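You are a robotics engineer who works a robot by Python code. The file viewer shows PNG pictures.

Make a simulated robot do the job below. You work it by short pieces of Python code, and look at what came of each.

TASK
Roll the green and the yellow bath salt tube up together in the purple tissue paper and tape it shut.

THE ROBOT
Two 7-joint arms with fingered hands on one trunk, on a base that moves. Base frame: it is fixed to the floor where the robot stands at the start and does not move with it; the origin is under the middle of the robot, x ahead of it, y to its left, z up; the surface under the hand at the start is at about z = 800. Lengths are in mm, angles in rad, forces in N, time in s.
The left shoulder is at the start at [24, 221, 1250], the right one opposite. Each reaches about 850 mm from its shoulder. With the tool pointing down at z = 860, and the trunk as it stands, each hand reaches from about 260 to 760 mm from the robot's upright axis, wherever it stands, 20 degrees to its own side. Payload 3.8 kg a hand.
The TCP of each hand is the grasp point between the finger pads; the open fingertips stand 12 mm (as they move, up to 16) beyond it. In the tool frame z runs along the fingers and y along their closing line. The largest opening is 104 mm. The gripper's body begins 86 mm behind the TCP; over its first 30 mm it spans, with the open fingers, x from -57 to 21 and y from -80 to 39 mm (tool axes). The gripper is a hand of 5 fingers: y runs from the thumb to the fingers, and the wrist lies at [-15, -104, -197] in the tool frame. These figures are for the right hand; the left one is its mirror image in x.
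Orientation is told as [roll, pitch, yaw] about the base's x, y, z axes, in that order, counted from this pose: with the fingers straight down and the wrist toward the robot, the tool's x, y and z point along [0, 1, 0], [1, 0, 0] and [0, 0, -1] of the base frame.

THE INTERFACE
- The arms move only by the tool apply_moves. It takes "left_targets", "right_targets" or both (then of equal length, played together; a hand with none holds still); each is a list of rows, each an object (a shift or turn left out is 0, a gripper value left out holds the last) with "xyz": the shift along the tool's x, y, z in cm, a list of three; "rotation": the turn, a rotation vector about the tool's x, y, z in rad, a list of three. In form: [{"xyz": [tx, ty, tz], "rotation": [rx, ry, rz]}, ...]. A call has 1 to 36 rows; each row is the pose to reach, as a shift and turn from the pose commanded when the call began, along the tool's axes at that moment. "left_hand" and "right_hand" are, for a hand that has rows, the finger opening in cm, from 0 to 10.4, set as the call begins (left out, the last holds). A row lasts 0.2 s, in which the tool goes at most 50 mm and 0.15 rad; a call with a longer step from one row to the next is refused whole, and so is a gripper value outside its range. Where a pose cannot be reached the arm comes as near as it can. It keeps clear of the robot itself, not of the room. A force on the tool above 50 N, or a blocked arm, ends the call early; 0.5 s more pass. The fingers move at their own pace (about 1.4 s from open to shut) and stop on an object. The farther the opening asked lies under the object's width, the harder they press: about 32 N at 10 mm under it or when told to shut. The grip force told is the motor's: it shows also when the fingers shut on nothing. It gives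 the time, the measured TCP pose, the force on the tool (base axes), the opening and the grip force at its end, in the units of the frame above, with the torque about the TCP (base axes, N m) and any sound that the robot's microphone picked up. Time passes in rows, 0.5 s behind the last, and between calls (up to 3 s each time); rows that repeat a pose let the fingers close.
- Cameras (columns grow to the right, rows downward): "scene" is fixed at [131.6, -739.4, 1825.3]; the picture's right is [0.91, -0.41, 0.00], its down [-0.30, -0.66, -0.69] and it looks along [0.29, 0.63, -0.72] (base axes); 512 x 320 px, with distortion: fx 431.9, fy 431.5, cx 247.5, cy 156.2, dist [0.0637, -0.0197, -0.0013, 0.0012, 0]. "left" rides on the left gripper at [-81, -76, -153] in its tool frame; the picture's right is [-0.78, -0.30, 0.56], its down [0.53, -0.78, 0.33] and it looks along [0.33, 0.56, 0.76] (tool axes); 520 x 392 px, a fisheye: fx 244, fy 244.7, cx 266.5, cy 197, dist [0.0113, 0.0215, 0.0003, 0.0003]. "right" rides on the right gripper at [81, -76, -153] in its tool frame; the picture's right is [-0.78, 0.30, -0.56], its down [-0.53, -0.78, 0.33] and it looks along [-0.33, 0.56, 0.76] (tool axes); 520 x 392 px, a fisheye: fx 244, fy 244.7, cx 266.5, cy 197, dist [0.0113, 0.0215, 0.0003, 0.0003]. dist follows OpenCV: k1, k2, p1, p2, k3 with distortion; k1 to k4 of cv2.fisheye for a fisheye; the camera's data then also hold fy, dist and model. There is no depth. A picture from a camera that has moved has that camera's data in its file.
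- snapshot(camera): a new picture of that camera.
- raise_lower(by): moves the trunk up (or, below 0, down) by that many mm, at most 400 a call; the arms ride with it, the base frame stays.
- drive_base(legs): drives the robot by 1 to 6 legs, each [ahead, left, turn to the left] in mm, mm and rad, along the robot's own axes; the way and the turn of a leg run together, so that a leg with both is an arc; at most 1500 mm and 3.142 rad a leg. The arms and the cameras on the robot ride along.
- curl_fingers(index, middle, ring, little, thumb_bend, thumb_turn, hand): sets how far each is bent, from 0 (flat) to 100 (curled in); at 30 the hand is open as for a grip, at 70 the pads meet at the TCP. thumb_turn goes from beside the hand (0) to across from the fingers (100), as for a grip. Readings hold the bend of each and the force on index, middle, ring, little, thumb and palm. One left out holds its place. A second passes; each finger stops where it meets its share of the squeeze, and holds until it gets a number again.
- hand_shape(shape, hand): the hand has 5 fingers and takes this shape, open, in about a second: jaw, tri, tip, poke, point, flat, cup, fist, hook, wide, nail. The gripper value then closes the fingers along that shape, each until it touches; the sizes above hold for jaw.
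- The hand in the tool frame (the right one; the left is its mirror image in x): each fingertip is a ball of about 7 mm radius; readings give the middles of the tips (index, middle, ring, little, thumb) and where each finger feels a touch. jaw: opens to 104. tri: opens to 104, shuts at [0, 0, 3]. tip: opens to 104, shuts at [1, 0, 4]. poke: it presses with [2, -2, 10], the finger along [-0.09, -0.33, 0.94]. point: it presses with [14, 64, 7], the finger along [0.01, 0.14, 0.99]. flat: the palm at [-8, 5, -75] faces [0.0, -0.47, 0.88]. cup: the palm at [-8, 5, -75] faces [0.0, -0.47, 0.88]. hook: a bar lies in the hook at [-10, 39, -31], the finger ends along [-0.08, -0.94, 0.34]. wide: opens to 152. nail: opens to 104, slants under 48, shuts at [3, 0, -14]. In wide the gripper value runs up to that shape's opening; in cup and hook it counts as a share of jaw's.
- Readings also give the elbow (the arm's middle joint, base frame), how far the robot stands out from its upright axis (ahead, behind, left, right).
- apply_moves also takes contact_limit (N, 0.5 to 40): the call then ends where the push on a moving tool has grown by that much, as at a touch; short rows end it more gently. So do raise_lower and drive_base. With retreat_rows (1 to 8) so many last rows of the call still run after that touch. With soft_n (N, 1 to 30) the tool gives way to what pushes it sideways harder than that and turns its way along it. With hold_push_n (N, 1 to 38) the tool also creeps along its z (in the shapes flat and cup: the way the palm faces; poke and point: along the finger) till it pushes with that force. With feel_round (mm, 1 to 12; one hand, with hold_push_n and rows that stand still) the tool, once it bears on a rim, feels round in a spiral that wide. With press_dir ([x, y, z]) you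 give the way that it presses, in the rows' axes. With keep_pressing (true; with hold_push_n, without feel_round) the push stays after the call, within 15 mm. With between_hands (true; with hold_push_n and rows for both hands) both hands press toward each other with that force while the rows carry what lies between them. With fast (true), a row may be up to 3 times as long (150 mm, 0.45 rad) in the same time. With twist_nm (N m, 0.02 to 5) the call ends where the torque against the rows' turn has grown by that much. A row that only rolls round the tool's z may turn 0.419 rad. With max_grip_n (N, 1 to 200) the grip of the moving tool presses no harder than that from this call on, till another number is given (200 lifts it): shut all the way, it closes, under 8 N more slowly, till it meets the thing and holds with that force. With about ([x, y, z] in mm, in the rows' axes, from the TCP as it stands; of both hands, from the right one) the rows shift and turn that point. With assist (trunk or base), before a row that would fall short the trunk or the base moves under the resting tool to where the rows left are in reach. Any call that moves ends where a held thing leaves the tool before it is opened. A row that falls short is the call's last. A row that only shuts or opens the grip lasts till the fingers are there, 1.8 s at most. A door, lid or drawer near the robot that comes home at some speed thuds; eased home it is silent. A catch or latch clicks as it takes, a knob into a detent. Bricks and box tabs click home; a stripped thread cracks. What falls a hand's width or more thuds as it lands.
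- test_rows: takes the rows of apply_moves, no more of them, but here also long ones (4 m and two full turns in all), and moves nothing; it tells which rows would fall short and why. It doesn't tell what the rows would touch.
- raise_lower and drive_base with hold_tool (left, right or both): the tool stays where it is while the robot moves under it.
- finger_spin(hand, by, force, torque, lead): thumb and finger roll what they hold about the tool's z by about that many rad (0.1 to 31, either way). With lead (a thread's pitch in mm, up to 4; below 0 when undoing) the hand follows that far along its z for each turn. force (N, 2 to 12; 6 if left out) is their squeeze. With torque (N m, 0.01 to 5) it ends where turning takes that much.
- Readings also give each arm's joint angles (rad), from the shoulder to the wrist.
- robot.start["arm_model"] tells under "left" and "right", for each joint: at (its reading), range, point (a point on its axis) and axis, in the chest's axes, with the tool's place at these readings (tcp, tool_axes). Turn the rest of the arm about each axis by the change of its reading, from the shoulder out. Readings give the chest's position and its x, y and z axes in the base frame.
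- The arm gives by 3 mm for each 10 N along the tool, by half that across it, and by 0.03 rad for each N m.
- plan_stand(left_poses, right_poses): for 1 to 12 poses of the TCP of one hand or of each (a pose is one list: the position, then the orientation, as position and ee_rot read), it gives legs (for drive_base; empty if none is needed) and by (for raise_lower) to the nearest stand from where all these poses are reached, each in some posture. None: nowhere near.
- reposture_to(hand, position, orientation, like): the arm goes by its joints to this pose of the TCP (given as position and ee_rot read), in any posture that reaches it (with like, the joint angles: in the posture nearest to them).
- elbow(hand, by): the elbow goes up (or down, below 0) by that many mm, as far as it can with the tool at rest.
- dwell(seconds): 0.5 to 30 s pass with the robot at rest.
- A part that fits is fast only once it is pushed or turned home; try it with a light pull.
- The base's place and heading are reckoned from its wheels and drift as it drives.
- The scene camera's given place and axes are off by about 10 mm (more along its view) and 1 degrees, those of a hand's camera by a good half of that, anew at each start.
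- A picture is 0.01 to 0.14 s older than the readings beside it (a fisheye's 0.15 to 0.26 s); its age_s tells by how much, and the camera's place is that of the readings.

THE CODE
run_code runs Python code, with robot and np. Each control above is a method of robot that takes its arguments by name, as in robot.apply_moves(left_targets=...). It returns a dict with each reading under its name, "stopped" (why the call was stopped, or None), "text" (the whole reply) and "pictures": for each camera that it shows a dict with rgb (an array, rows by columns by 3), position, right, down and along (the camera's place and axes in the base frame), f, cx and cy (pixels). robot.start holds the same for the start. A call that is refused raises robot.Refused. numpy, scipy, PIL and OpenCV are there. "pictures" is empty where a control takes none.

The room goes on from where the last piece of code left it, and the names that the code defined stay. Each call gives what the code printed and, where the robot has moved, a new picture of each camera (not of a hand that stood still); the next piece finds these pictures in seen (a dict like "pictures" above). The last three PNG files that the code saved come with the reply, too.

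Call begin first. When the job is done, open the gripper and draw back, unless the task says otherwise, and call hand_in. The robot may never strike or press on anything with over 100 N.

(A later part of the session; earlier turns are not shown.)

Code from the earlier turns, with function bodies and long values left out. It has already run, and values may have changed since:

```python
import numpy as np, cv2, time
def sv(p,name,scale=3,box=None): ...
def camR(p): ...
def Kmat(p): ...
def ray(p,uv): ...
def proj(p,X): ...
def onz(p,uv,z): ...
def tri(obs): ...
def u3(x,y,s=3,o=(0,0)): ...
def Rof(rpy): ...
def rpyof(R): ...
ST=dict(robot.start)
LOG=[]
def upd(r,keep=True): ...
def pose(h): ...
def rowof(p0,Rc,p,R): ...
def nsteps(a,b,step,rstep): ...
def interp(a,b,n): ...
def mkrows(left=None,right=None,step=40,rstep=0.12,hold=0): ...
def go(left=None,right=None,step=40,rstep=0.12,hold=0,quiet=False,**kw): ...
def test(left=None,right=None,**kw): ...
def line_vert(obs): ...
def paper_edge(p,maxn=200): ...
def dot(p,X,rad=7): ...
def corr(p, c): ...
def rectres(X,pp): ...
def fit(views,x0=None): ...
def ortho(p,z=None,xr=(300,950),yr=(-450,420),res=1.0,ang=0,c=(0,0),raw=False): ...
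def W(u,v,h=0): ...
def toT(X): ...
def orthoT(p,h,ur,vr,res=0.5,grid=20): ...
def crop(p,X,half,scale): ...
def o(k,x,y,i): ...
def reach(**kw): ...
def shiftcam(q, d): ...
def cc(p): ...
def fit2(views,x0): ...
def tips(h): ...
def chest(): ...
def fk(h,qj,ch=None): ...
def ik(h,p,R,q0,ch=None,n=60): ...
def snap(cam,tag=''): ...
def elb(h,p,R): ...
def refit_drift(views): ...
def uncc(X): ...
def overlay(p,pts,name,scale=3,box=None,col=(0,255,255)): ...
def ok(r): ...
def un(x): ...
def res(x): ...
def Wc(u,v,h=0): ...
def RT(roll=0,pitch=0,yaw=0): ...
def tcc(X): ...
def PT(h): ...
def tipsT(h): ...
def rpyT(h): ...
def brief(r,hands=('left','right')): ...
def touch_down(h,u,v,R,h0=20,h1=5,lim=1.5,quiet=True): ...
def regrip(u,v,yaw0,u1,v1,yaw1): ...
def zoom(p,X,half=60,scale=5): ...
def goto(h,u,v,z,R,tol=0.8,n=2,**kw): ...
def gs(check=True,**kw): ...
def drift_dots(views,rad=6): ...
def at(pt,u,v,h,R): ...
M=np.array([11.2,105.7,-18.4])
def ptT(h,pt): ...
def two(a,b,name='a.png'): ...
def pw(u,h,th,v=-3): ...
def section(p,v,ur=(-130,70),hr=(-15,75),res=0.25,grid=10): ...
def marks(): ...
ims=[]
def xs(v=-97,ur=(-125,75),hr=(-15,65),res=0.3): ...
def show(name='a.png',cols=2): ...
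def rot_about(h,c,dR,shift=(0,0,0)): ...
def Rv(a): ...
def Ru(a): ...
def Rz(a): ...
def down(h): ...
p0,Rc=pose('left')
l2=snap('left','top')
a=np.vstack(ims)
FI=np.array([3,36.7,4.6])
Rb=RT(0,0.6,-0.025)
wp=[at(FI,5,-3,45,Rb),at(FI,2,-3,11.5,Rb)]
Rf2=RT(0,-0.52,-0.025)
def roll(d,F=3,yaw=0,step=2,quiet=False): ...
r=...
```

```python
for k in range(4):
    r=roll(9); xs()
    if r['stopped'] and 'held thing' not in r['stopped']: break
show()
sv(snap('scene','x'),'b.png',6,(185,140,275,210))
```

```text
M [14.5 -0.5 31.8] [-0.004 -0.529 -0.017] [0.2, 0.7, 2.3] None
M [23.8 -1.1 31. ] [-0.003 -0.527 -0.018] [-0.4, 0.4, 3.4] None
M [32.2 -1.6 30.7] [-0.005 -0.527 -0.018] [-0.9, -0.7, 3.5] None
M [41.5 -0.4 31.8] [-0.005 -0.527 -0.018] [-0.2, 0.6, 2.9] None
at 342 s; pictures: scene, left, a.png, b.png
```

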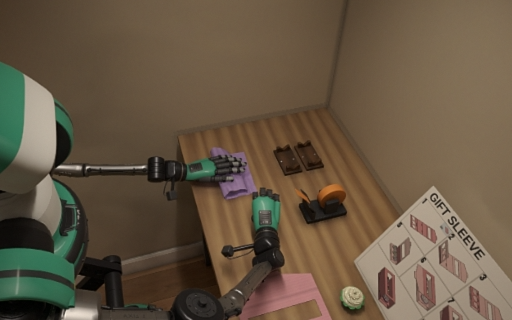

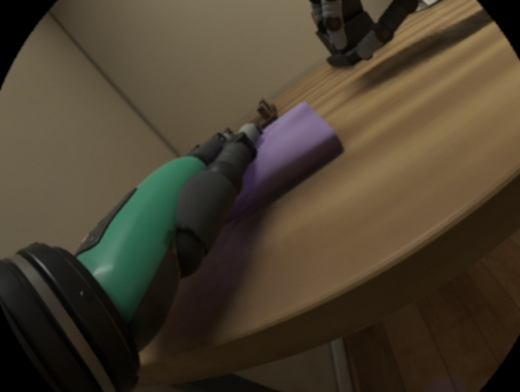

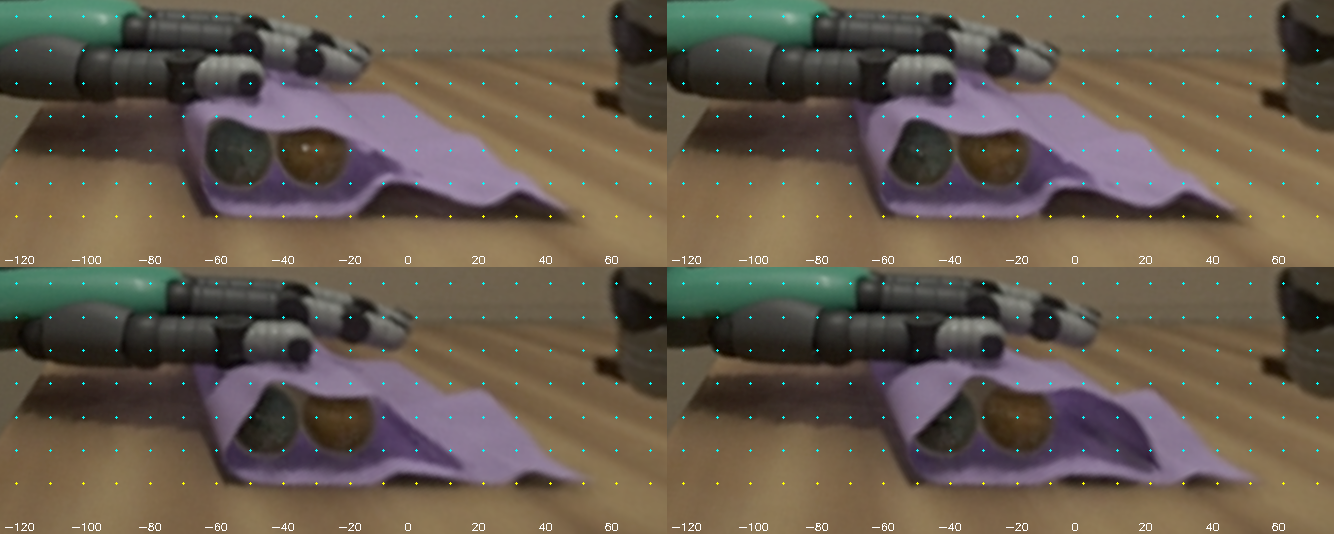

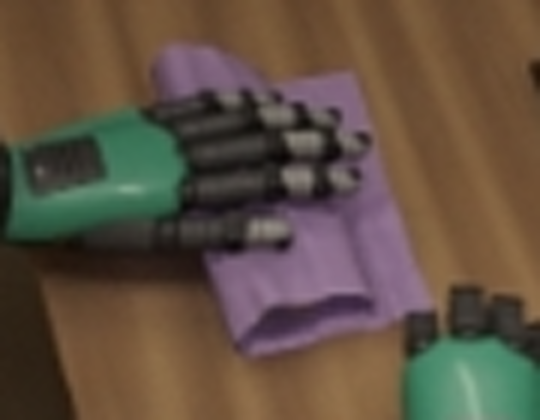

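```python
def force_go(**kw):
    for i in range(3):
        r=go(quiet=True,**kw)
        if not(r['stopped'] and 'held thing' in r['stopped']): break
    brief(r,[h for h in('left','right') if h in kw]); return r
p0,Rc=pose('left')
r=force_go(left=(p0+[0,0,25],Rc),step=4,hold=1); xs()
r=gs(left=(Wc(-10,10,80),RT(0,-0.1,0)),step=20,hold=1)
r=upd(robot.hand_shape(shape='jaw',hand='left'))
r=gs(left=(Wc(60,25,90),RT(0,0.25,0)),hold=3,left_hand=6.0); xs()
l2=snap('left','top')
a=np.vstack(ims); ims.clear(); two(a,orthoT(l2,15,(-110,80),(-120,120),0.35))
```

```text
L [-41.3  -9.8 -13.2] [-0.001 -0.525 -0.02 ] F [0.2, 0.2, 0.6] w 36.8 g 0.0 ff [0.0, 0.0, 0.0, 0.0, 0.0, 0.0] el [-553.   60.  156.]
L [-9.4  9.3 79.4] [-0.001 -0.097 -0.001] F [0.0, -0.1, -0.1] w 36.8 g 0.1 ff [0.1, 0.0, 0.1, 0.0, 0.1, 0.0] el [-439.  132.  208.]
L [60.2 27.9 91.7] [0.    0.253 0.002] F [0.5, -0.21, -0.26] w 59.2 g 0.0 ff [0.0, 0.0, 0.0, 0.0, 0.0, 0.0] el [-309.   84.  235.]
at 349 s; pictures: scene, left, a.png
```

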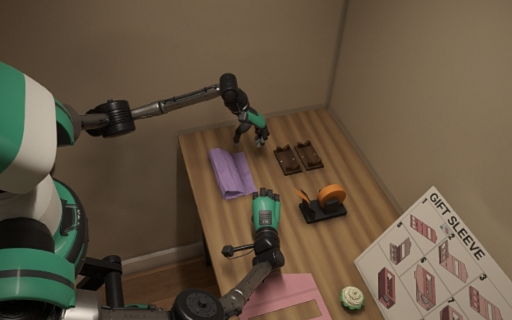

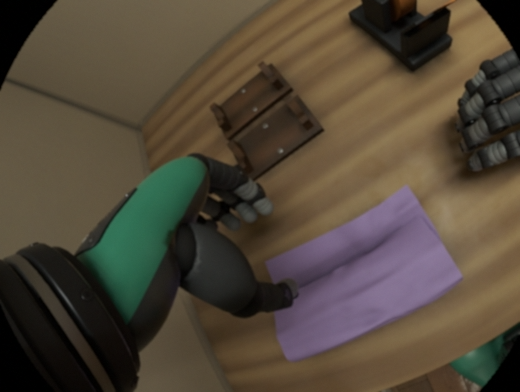

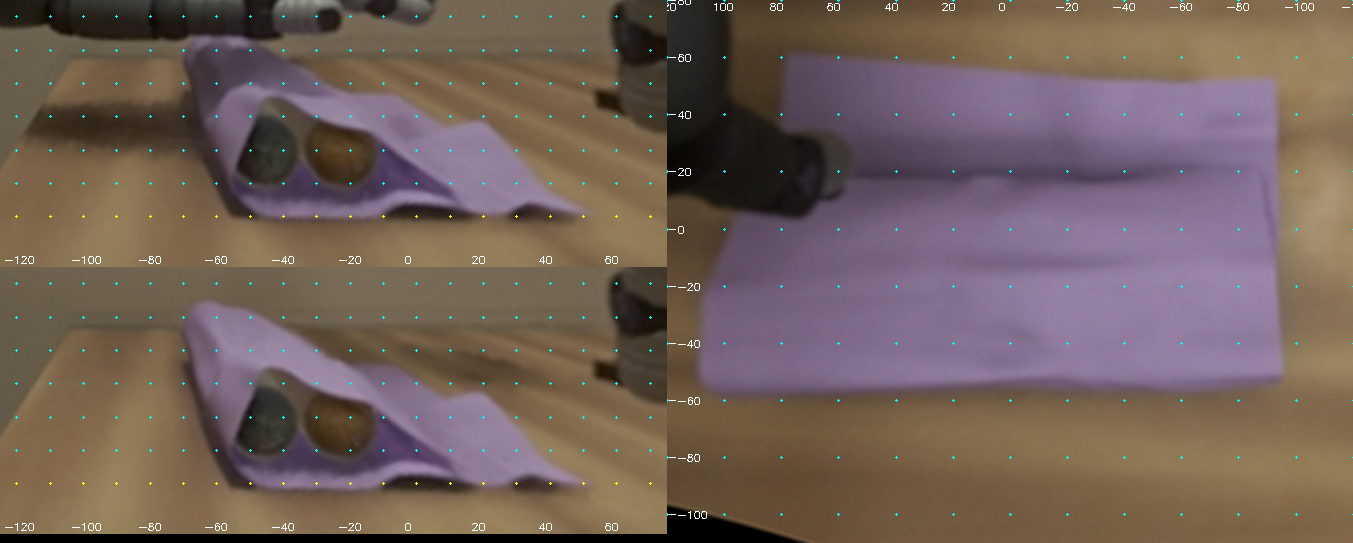

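```python
r=upd(robot.hand_shape(shape='tri',hand='left'))
Rt=RT(0,0,-0.025)
r=gs(left=(Wc(-26,-3,70),Rt),step=20,hold=4,left_hand=5.8); print(ST['left_fingertips'])
r=goto('left',-26.3,-3,25,Rt,step=6,n=1); xs()
r=go(left=pose('left'),hold=5,left_hand=0,max_grip_n=2.5); print(tipsT('left')[[0,1,4]]); xs()
r=go(left=(Wc(-26.3,-3,19),Rt),step=1,hold=1,contact_limit=7); xs()
if ok(r): r=go(left=(Wc(-26.3,-3,12.8),Rt),step=1,hold=2,contact_limit=7); xs()
print(tipsT('left')[[0,1,4]]); show()
```

```text
L [-24.5  -5.3  67.2] [ 0.003  0.003 -0.029] F [-0.13, -0.41, 0.15] w 58.0 g 0.0 ff [0.0, 0.0, 0.1, 0.0, 0.1, 0.1] el [-428.  135.  218.]
[[-8.7, 35.9, 4.1], [9.0, 37.6, 4.1], [24.9, -7.4, -54.6], [36.4, -9.7, -62.5], [0.3, -36.8, 3.8]]
L [-27.1  -3.1  25.2] [-0.002 -0.004 -0.032] F [1.2, 0.1, 0.0] w 58.0 g 0.1 ff [0.0, 0.1, 0.0, 0.0, 0.0, 0.1] el [-440.  129.  205.]
L [-26.4  -3.6  26.5] [ 0.001  0.001 -0.031] F [0.65, -0.21, 1.88] w 40.9 g 2.8 ff [0.2, 0.0, 0.0, 0.1, 0.0, 0.1] el [-438.  126.  205.]
[[ -2.8 -13.   23.3]
 [ -1.3   4.8  22.3]
 [-60.6  -2.3  23.4]]
L [-24.8  -2.2  21.8] [ 0.001 -0.005 -0.022] F [0.2, 0.5, 8.2] w 43.4 g 2.4 ff [0.4, 0.2, 0.0, 0.0, 0.2, 0.0] el [-443.  125.  200.]
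L [-26.2  -1.9  17.3] [ 0.    -0.001 -0.026] F [0.77, 0.29, 13.21] w 44.9 g 3.0 ff [0.2, 0.2, 0.1, 0.0, 0.8, 0.1] el [-439.  122.  203.]
[[ -0.4 -11.3  13.9]
 [ -0.1   6.1  14.5]
 [-64.4  -0.8  14.4]]
at 361 s; pictures: scene, left, a.png
```

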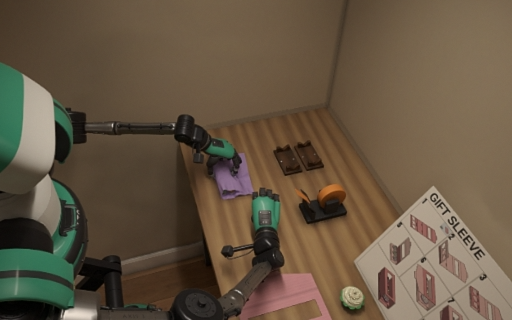

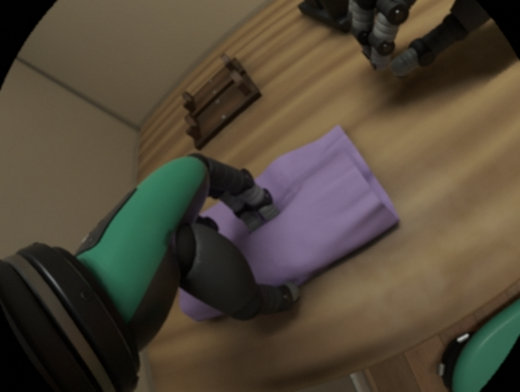

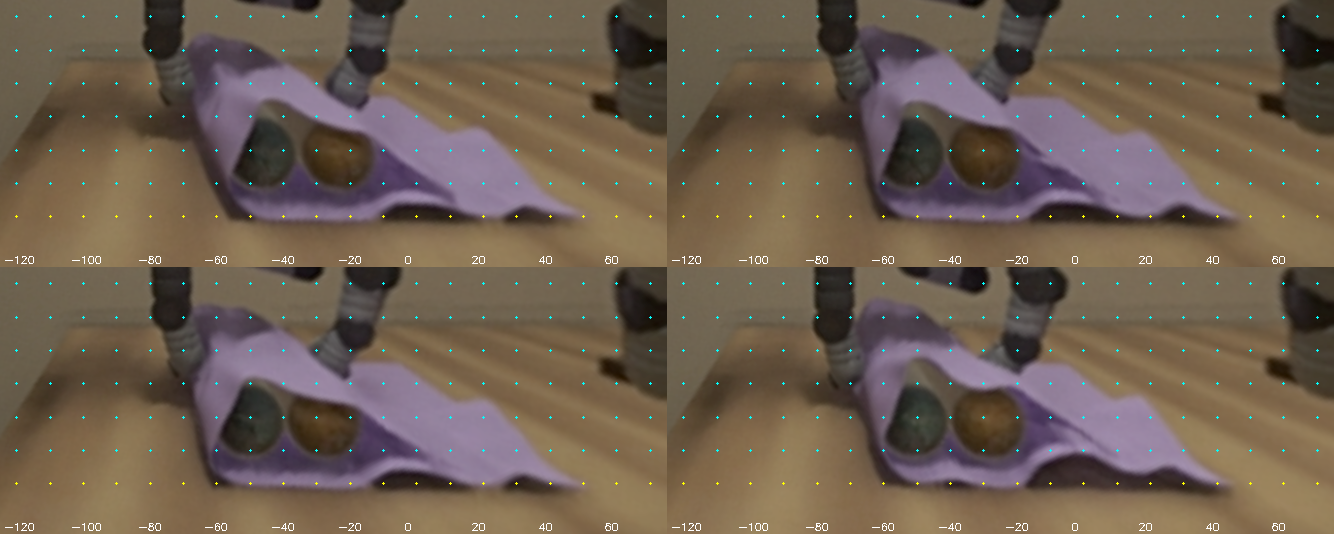

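```python
p0,Rc=pose('left')
r=go(left=(p0+[0,0,1],Rc),hold=3,left_hand=5.4); print(tipsT('left')[[0,1,4]])
r=upd(robot.dwell(seconds=0.6)); brief(r,['left']); xs()
l2=snap('left','x'); a=np.vstack(ims); ims.clear(); two(a,zoom(l2,W(-30,-30,10),66,5))
```

```text
L [-27.8  -3.1  11.9] [ 0.002  0.001 -0.024] F [-1.36, -0.02, 3.3] w 55.1 g 0.1 ff [0.1, 0.0, 0.1, 0.0, 0.0, 0.1] el [-443.  123.  199.]
[[  6.8 -12.8   6.4]
 [  7.2   4.7   8. ]
 [-62.4  -2.7   9. ]]
L [-27.6  -3.   11.5] [ 0.002  0.001 -0.024] F [-0.45, -0.16, 3.77] w 54.2 g 0.1 ff [0.0, 0.1, 0.0, 0.0, 0.0, 0.1] el [-443.  123.  199.]
at 365 s; pictures: scene, left, a.png
```

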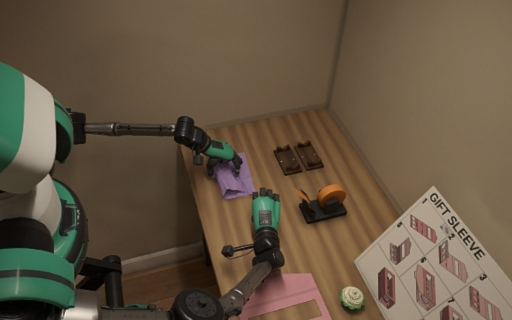

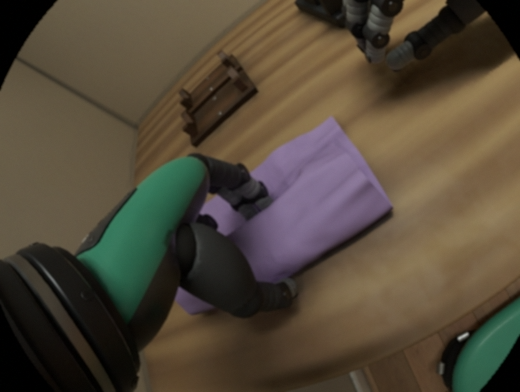

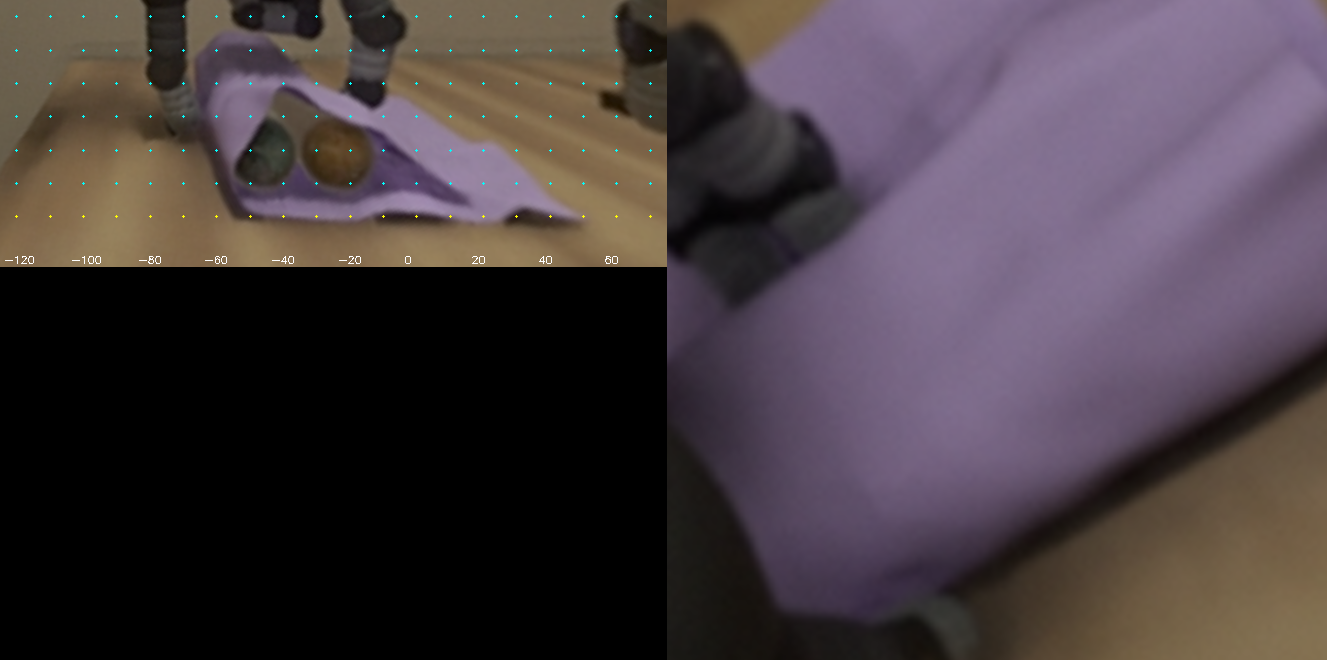

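```python
p0,Rc=pose('left')
r=go(left=(p0+[0,0,3],Rc),hold=2); 
r=go(left=pose('left'),hold=5,left_hand=0,max_grip_n=6); print(tipsT('left')[[0,1,4]],ST['left_fingertips']); xs()
p0,Rc=pose('left')
r=go(left=(p0+[0,0,10],Rc),step=2,hold=2); print(tipsT('left')[[0,1,4]]); xs()
show()
```

```text
L [-27.3  -3.2  12.8] [ 0.002  0.006 -0.025] F [-0.5, -0.15, 1.15] w 53.5 g 0.1 ff [0.1, 0.0, 0.0, 0.1, 0.0, 0.0] el [-442.  123.  199.]
L [-27.   -3.1  12.9] [ 0.002  0.006 -0.025] F [0.3, -0.15, 0.23] w 43.6 g 0.0 ff [0.0, 0.0, 0.1, 0.1, 0.2, 0.0] el [-442.  123.  199.]
[[ -9.  -12.8   7.1]
 [ -8.2   5.5   7.8]
 [-72.7  -2.7  10.3]] [[-9.2, 18.2, 5.7], [9.1, 18.6, 5.1], [24.6, -6.7, -55.2], [37.0, -7.7, -61.9], [-0.7, -45.7, 2.9]]
L [-26.3  -1.6  23.6] [ 0.002  0.006 -0.025] F [0.09, 0.29, -1.58] w 43.3 g 5.9 ff [0.3, 0.1, 0.0, 0.1, 0.4, 0.0] el [-441.  126.  203.]
[[ -8.2 -11.   19.9]
 [ -8.7   5.6  19. ]
 [-72.   -1.2  21. ]]
at 369 s; pictures: scene, left, a.png
```

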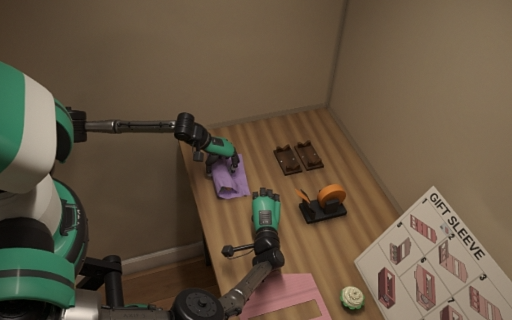

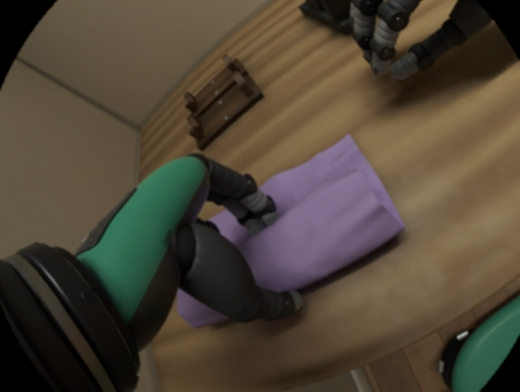

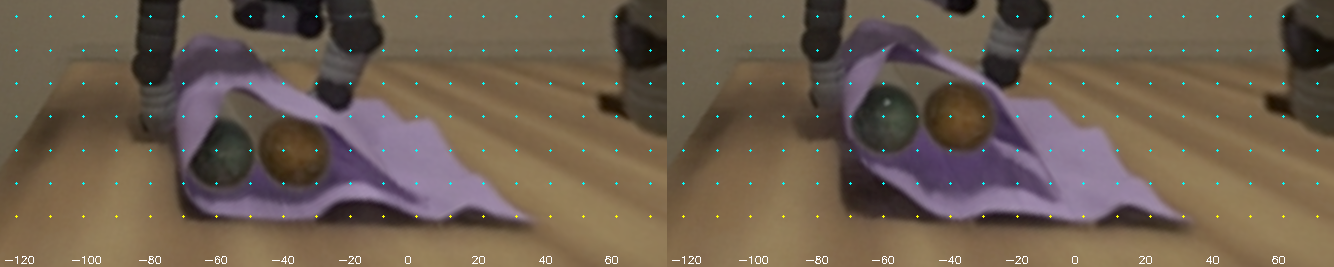

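```python
FC=np.array([0,-1,2.])
def fp(u,h,pit,v=-3): return at(FC,u,v,h,RT(0,pit,-0.025))
print(reach(left=[fp(-30,52,0.4),fp(-30,52,0.9)]))
r=gs(left=[fp(-30,45,0.1)],step=4,rstep=0.05,hold=1); xs(hr=(-5,90))
if ok(r): r=gs(left=[fp(-30,52,0.5)],step=4,rstep=0.06,hold=1); xs(hr=(-5,90))
if ok(r): r=gs(left=[fp(-30,50,0.85)],step=4,rstep=0.06,hold=1); xs(hr=(-5,90))
print(ST['left_fingertips'])
l2=snap('left','x'); ims.append(cv2.resize(zoom(l2,W(-30,-40,40),70,5)[180:513],(667,ims[0].shape[0])))
show()
```

```text
ok
L [-31.7  -4.2  46.5] [-0.006  0.096 -0.025] F [-0.7, -0.5, -1.2] w 42.9 g 6.1 ff [0.3, 0.1, 0.1, 0.0, 0.4, 0.1] el [-422.  126.  211.]
L [-26.   -3.4  52.8] [ 0.002  0.501 -0.025] F [-0.3, -0.4, -1.0] w 42.0 g 6.2 ff [0.5, 0.2, 0.0, 0.0, 0.4, 0.0] el [-339.   91.  221.]
L [-28.   -2.7  49.5] [ 0.006  0.849 -0.021] F [0.2, 0.2, -2.0] w 41.2 g 5.8 ff [0.8, 0.3, 0.1, 0.0, 0.7, 0.0] el [-278.   49.  239.]
[[-8.2, 16.5, 3.8], [9.1, 17.7, 5.6], [25.5, -4.6, -66.4], [36.6, -4.3, -70.0], [0.2, -44.1, 2.9]]
at 378 s; pictures: scene, left, a.png
```

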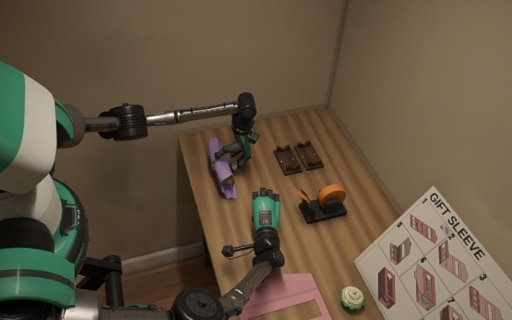

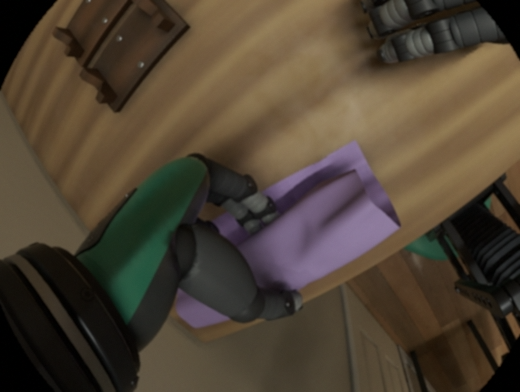

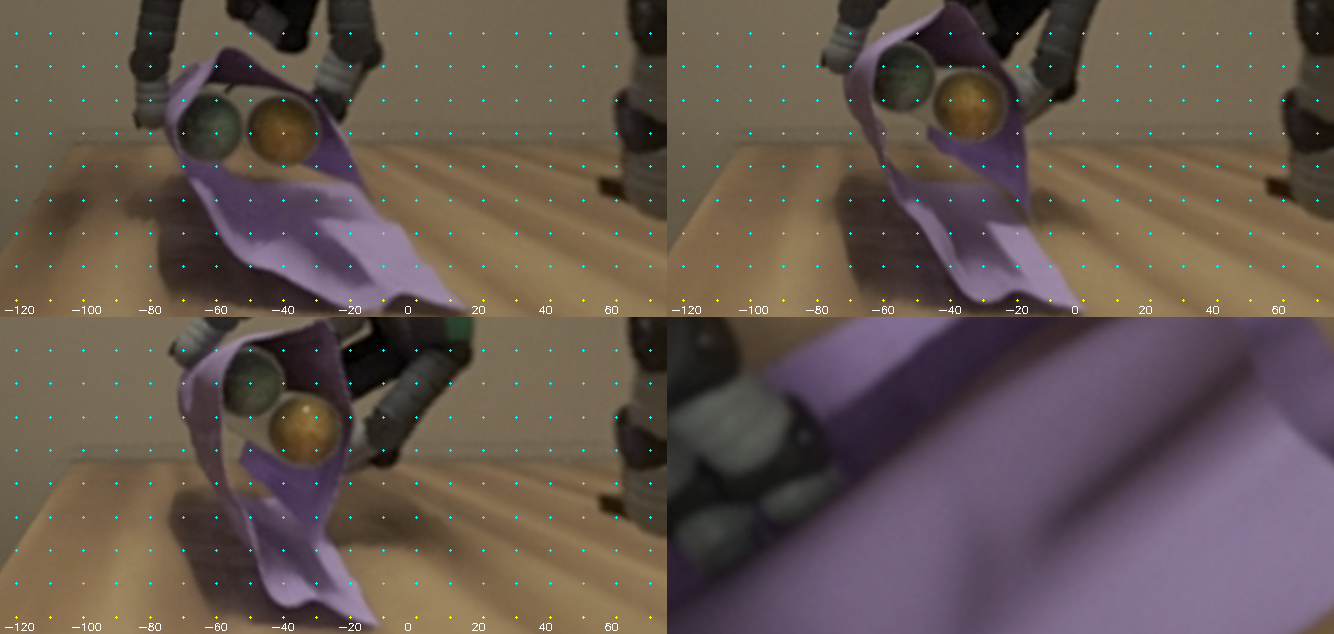

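```python
HR=(-5,85)
for (u,h,pt) in ((-34,43,0.9),(-39,37,0.9)):
    r=gs(left=[fp(u,h,pt)],step=2,rstep=0.04,hold=1); xs(hr=HR,ur=(-110,40),res=0.225)
show(); print(tipsT('left')[[0,1,4]])
```

```text
L [-31.9  -2.5  44.6] [-0.005  0.903 -0.028] F [0.1, 0.1, -0.8] w 41.2 g 5.6 ff [0.8, 0.3, 0.0, 0.0, 0.7, 0.0] el [-269.   42.  244.]
L [-37.4  -4.2  36.5] [-0.003  0.901 -0.026] F [0.7, 0.0, -1.6] w 41.2 g 6.3 ff [0.7, 0.3, 0.1, 0.0, 0.7, 0.0] el [-273.   44.  239.]
[[-30.3 -12.6  21.3]
 [-30.6   4.7  19.2]
 [-67.1  -3.2  69.3]]
at 386 s; pictures: scene, left, a.png
```

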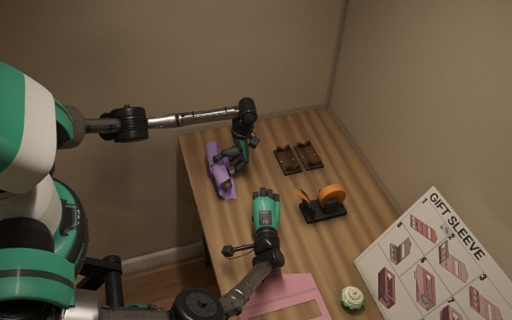

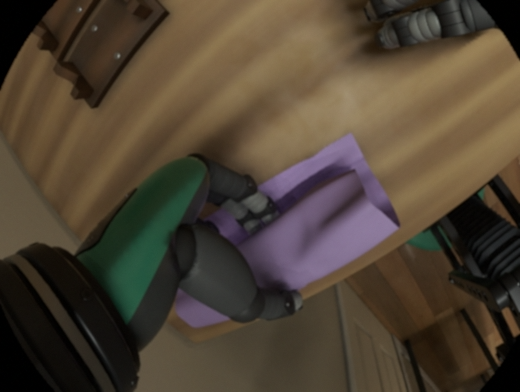

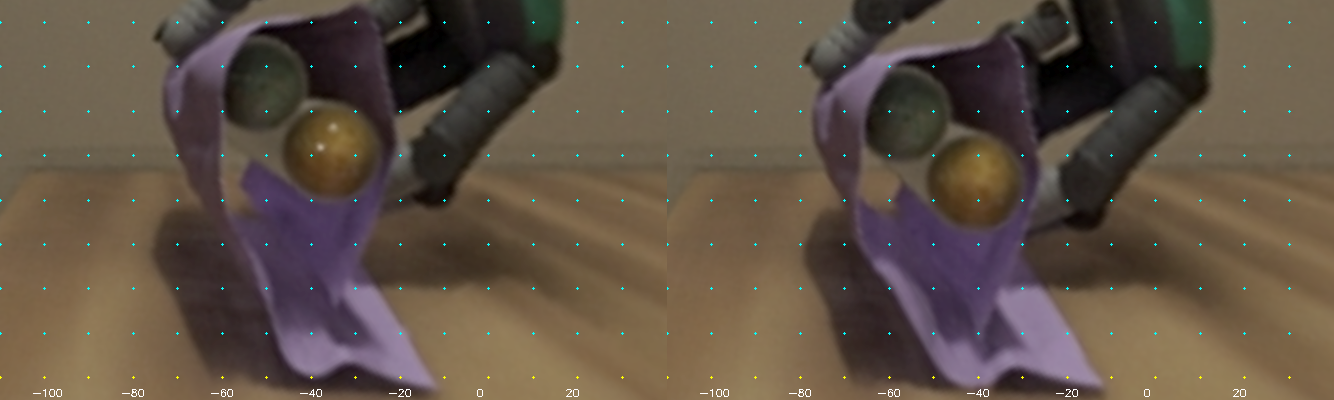

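```python
for (u,h,pt) in ((-36,31.5,0.88),(-31,26.5,0.82)):
    r=gs(left=[fp(u,h,pt)],step=1.5,rstep=0.03,hold=1,contact_limit=4); xs(hr=HR,ur=(-110,40),res=0.225)
    if not ok(r): break
show(); print(tipsT('left')[[0,1,4]])
```

```text
L [-34.   -3.   32.7] [ 0.     0.879 -0.027] F [-0.4, -0.1, -1.4] w 41.2 g 6.3 ff [0.8, 0.2, 0.1, 0.1, 0.7, 0.0] el [-276.   45.  238.]
L [-28.2  -2.9  26.6] [-0.004  0.821 -0.032] F [0.6, 0.2, -0.6] w 41.2 g 6.0 ff [0.8, 0.2, 0.0, 0.0, 0.6, 0.1] el [-282.   51.  232.]
[[-20.  -11.4  12. ]
 [-20.    5.9   9.9]
 [-60.4  -1.7  56.9]]
at 392 s; pictures: scene, left, a.png
```

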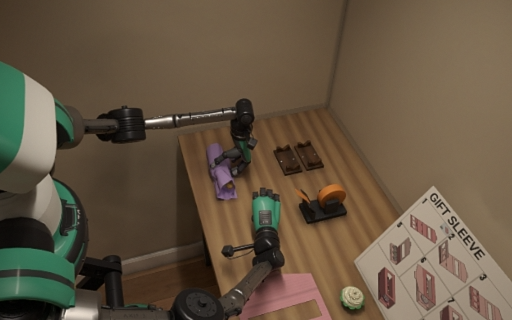

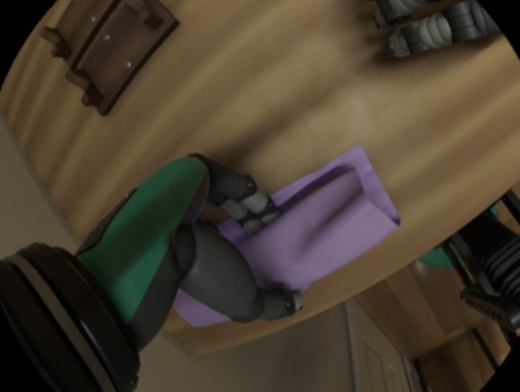

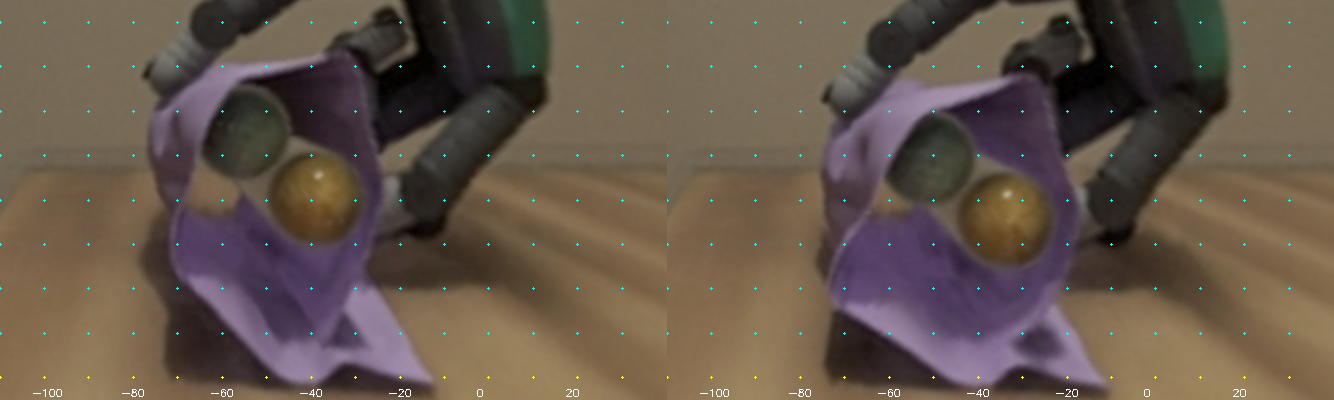

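```python
for (u,h,pt) in ((-40,25,0.8),(-50,24.5,0.78)):
    r=gs(left=[fp(u,h,pt)],step=1.5,rstep=0.03,hold=1,contact_limit=4); xs(hr=HR,ur=(-120,30),res=0.225)
    if not ok(r): break
show(); print(tipsT('left')[[0,1,4]])
```

```text
L [-37.9  -2.7  24.9] [ 0.002  0.799 -0.019] F [0.5, -0.8, 0.9] w 41.2 g 5.9 ff [0.8, 0.3, 0.0, 0.0, 0.7, 0.0] el [-294.   57.  229.]
L [-48.5  -2.5  27.5] [-0.002  0.78  -0.033] F [-0.1, -0.6, -2.2] w 41.2 g 5.8 ff [0.9, 0.3, 0.0, 0.0, 0.7, 0.1] el [-304.   67.  222.]
[[-39.7 -11.   13.3]
 [-39.5   6.3  11.1]
 [-81.8  -1.2  56.5]]
at 398 s; pictures: scene, left, a.png
```

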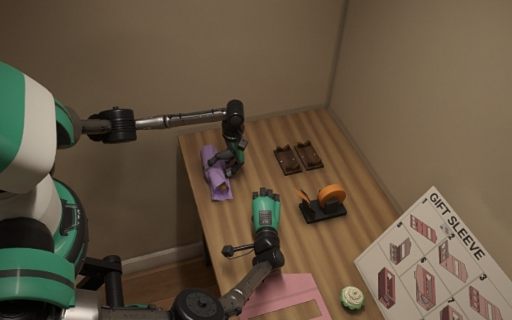

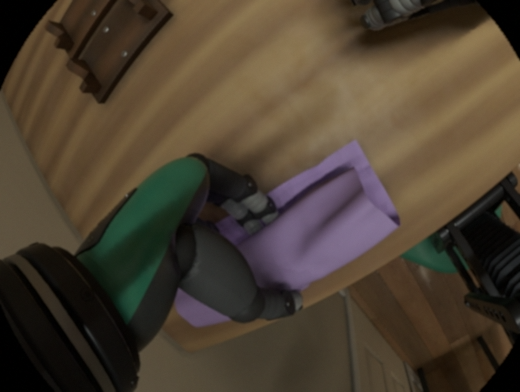

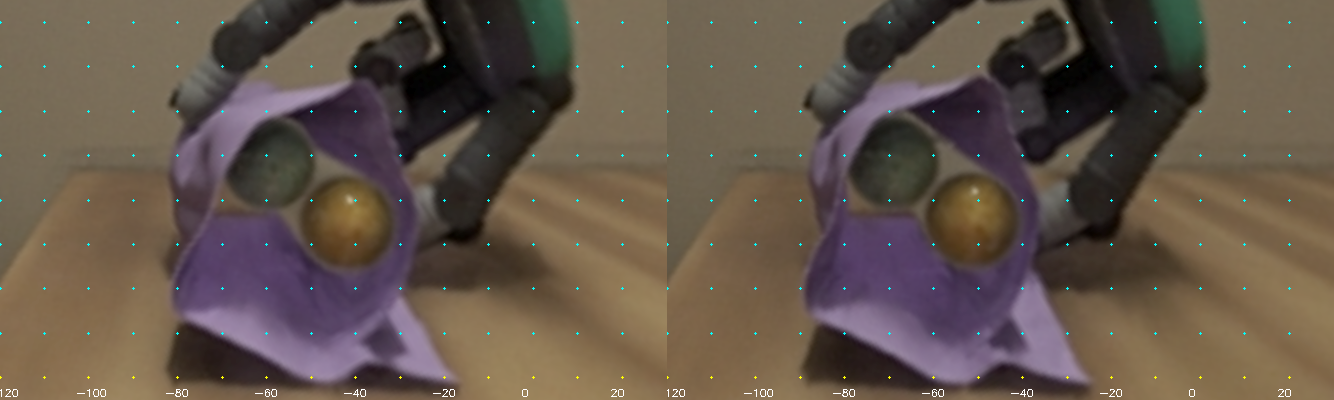

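```python
TR=(Wc(15,-275,50),RT(0,-0.75,1.45))
print(elb('right',*TR),reach(right=TR))
for tgt in ((Wc(-27,-130,14),RT(0,-0.7,1.57)),(Wc(25,-130,14),RT(0,-0.7,1.5)),(Wc(25,-130,14),RT(0,-0.7,1.35))): print(elb('right',*tgt),reach(right=tgt))
r=gs(right=TR,step=20,hold=1)
if ok(r):
    r=upd(robot.hand_shape(shape='tip',hand='right'))
    r=go(right=pose('right'),hold=6,right_hand=0,max_grip_n=3); print(ST['right_fingertips'])
    VB=-93
    r=gs(left=[fp(-50,25,0.78,VB)],step=4,hold=2,contact_limit=4)
    p=xs(v=-187,hr=HR,ur=(-120,30),res=0.225); l2=snap('left','x')
    a=np.vstack(ims); ims.clear(); two(a,orthoT(l2,0,(-110,30),(-210,30),0.35))
```

```text
(array([ 1.4 ,  0.46, -2.04,  1.11, -2.7 , -0.81, -2.28]), np.float64(0.0), array([-220., -641.,  314.])) ok
(array([ 1.32,  0.07, -2.07,  0.86, -2.7 , -0.74, -2.25]), np.float64(0.0), array([-210., -528.,  285.])) ok
(array([ 1.24, -0.12, -2.09,  0.44, -2.72, -0.89, -2.12]), np.float64(0.0001), array([-225., -475.,  268.])) ok
(array([ 1.27,  0.05, -1.99,  0.8 , -2.62, -0.58, -2.3 ]), np.float64(0.0), array([-214., -524.,  276.])) ok
R [  13.7 -274.    50.8] [ 0.001 -0.752  1.443] F [0.7, 0.5, 0.0] w 8.9 g 0.2 ff [0.0, 0.0, 0.1, 0.0, 0.0, 0.0] el [-219. -637.  318.]
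R [  13.7 -273.8   50.7] [ 0.003 -0.752  1.443] F [0.02, -0.01, -0.01] w 1.8 g 0.0 ff [0.0, 0.1, 0.1, 0.0, 0.1, 0.1] el [-214. -635.  318.]
[[2.2, 2.5, 3.6], [-8.4, -4.2, -46.7], [-25.3, -7.2, -54.8], [-37.1, -7.7, -62.3], [-0.3, -12.9, 3.5]]
L [-46.  -93.5  24.9] [ 0.002  0.777 -0.02 ] F [-0.05, 0.33, 1.24] w 41.2 g 6.4 ff [0.8, 0.4, 0.0, 0.1, 0.8, 0.0] el [-294.   28.  204.]
at 417 s; pictures: scene, right, left, a.png
```

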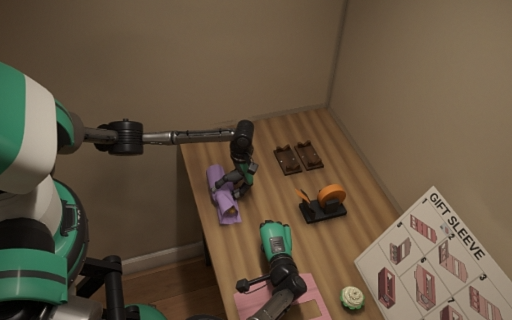

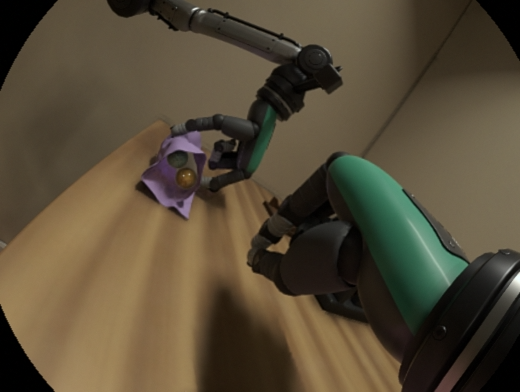

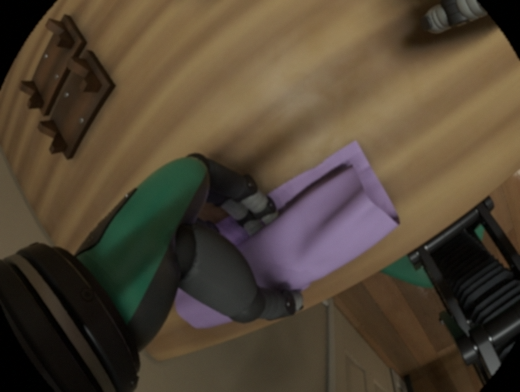

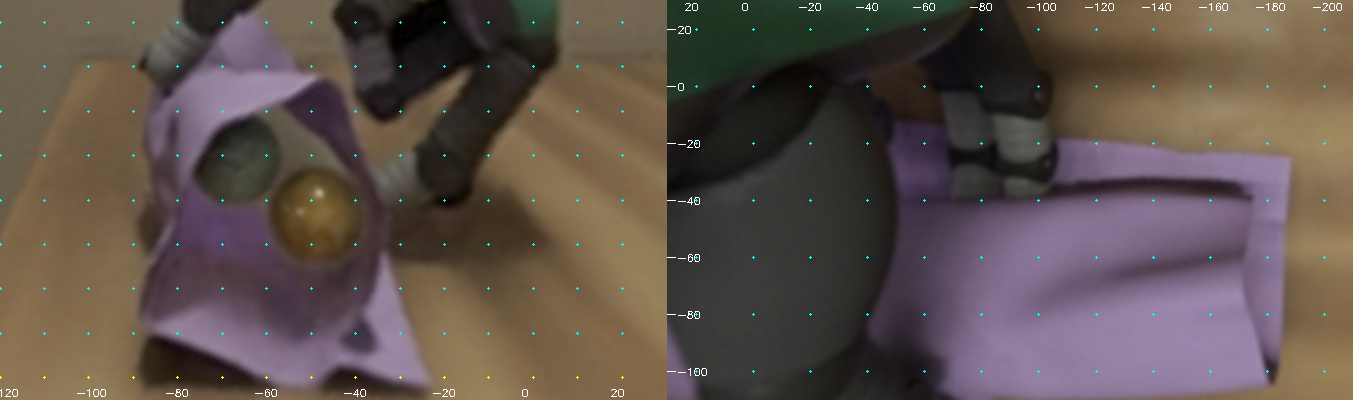

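```python
RTH=np.array(ST['right_fingertips'][4]); print(ST['right_fingertips'])
Rr_=RT(0,-0.85,1.55)
wp=[at(RTH,5,-165,30,Rr_),at(RTH,-12,-139,18,Rr_),at(RTH,-25.5,-139,13,Rr_)]
r=gs(right=wp,step=8,hold=2,contact_limit=3); print(tipsT('right')[[0,4]])
if ok(r):
    r=go(right=at(RTH,-25.5,-139,2,Rr_),step=1,contact_limit=1.8); print(tipsT('right')[[0,4]])
p=xs(v=-187,hr=HR,ur=(-120,30),res=0.225); l2=snap('left','x')
a=np.vstack(ims); ims.clear(); two(a,orthoT(l2,0,(-110,30),(-210,30),0.35))
```

```text
[[2.2, 2.5, 3.6], [-9.0, -3.2, -53.0], [-24.5, -6.1, -59.4], [-36.1, -7.0, -65.9], [-0.2, -7.8, 3.1]]
R [ -26.3 -136.6   20.5] [ 0.004 -0.846  1.551] F [1.42, -0.78, 0.13] w 0.1 g 3.0 ff [0.0, 0.1, 0.1, 0.0, 0.1, 0.1] el [-214. -526.  269.]
[[ -28.4 -132.2   20. ]
 [ -26.2 -139.5   12.7]]
STOPPED: stopped in row 8 (right hand): the force on the tool changed by as much as was asked; the commanded pose now lies on the row's line, as far along as t
R [ -24.4 -135.8   15.3] [ 0.004 -0.846  1.551] F [0.4, -1.3, 1.2] w 0.1 g 2.9 ff [0.0, 0.0, 0.0, 0.0, 0.0, 0.1] el [-218. -521.  266.]
[[ -26.3 -130.1   15.3]
 [ -24.1 -137.6    8.9]]
at 427 s; pictures: scene, right, a.png
```

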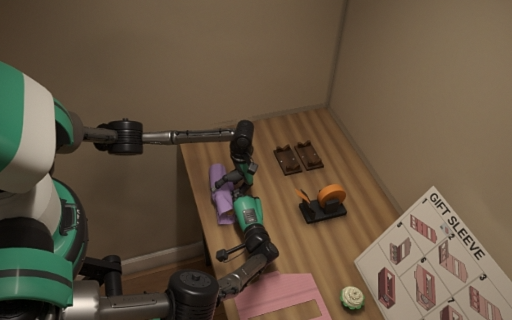

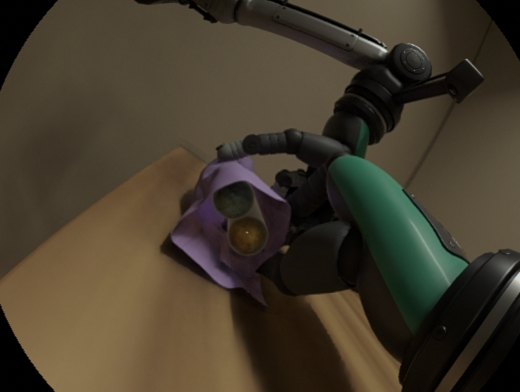

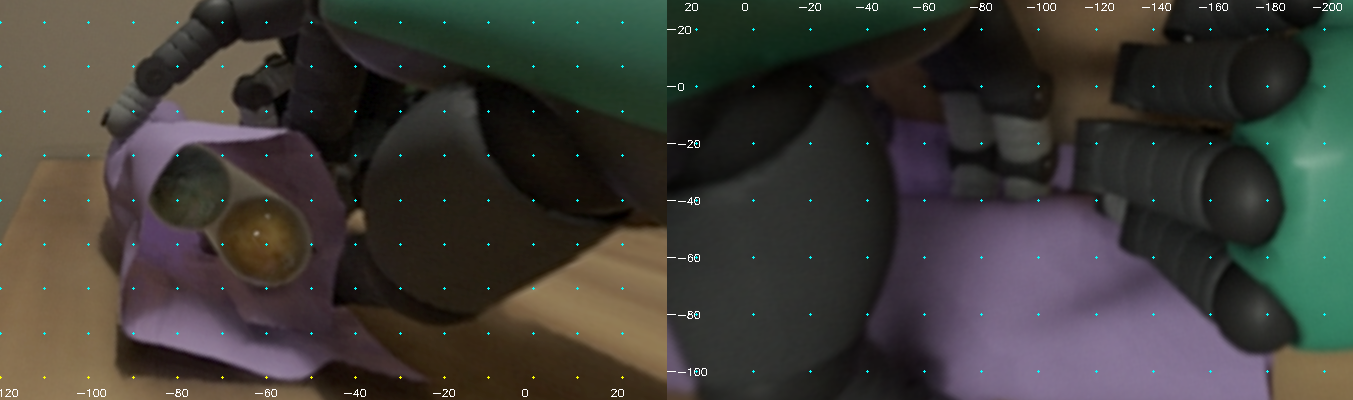

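```python
r=go(right=pose('right'),hold=5,hold_push_n=3,press_dir=down('right'))
def dragR(du,dv=0,F=3):
    p0,Rc=pose('right')
    r=go(right=(p0+Wc(du,dv)-Wc(0,0),Rc),step=1.5,hold=1,hold_push_n=F,press_dir=down('right'),quiet=True)
    print('Rthumb',ptT('right',RTH),ST['right_contact_force'],'L F',ST['left_contact_force'],r['stopped']); return r
for k in range(2):
    r=dragR(10); xs(v=-187,hr=HR,ur=(-120,30),res=0.225)
show()
```

```text
R [ -25.6 -136.1   14.7] [ 0.002 -0.851  1.553] F [1.21, -0.57, 2.34] w 0.1 g 3.4 ff [0.0, 0.0, 0.0, 0.0, 0.0, 0.0] el [-220. -523.  266.]
Rthumb [ -16.3 -139.9    5.9] [-1.0, 0.4, 3.6] L F [0.0, 0.3, 0.5] None
Rthumb [  -5.  -138.5    6. ] [-0.4, 0.3, 2.3] L F [1.1, 0.8, 0.9] None
at 433 s; pictures: scene, right, a.png
```

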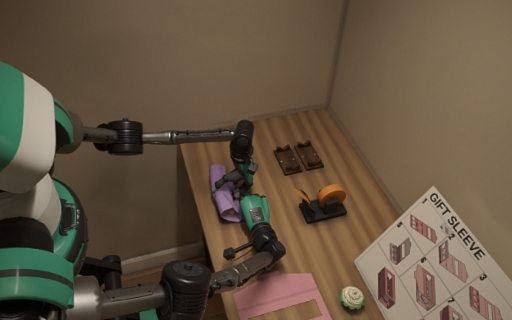

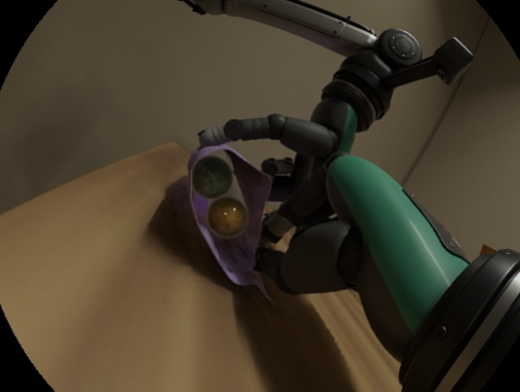

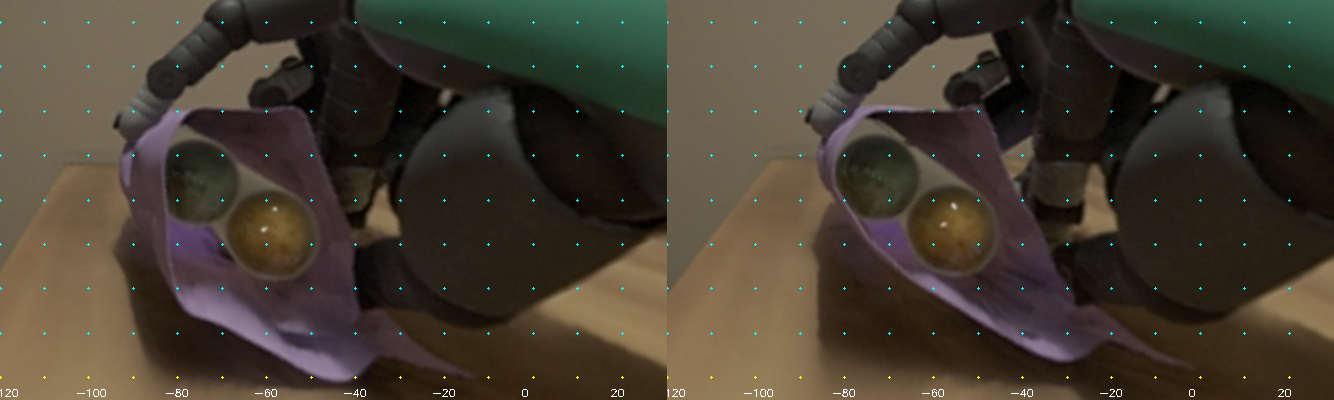

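```python
def enh(im,lo=2,hi=98):
    g=im.astype(float); a,b=np.percentile(g,[lo,hi]); return (np.clip((g-a)/(b-a),0,1)**0.7*255).astype(np.uint8)
def avg(cam,n=4):
    ps=[snap(cam,'x') for _ in range(n)]; p=dict(ps[-1]); p['rgb']=np.mean([q['rgb'].astype(float) for q in ps],0).round().astype(np.uint8)
    del LOG[-n:]; return p
pr=avg('right'); pl=avg('left',2)
two(enh(section(pr,-187,(-90,10),(-5,75),0.13,grid=20)),enh(zoom(pl,W(-35,-130,10),62,5)))
```

```text
at 433 s; pictures: a.png
```

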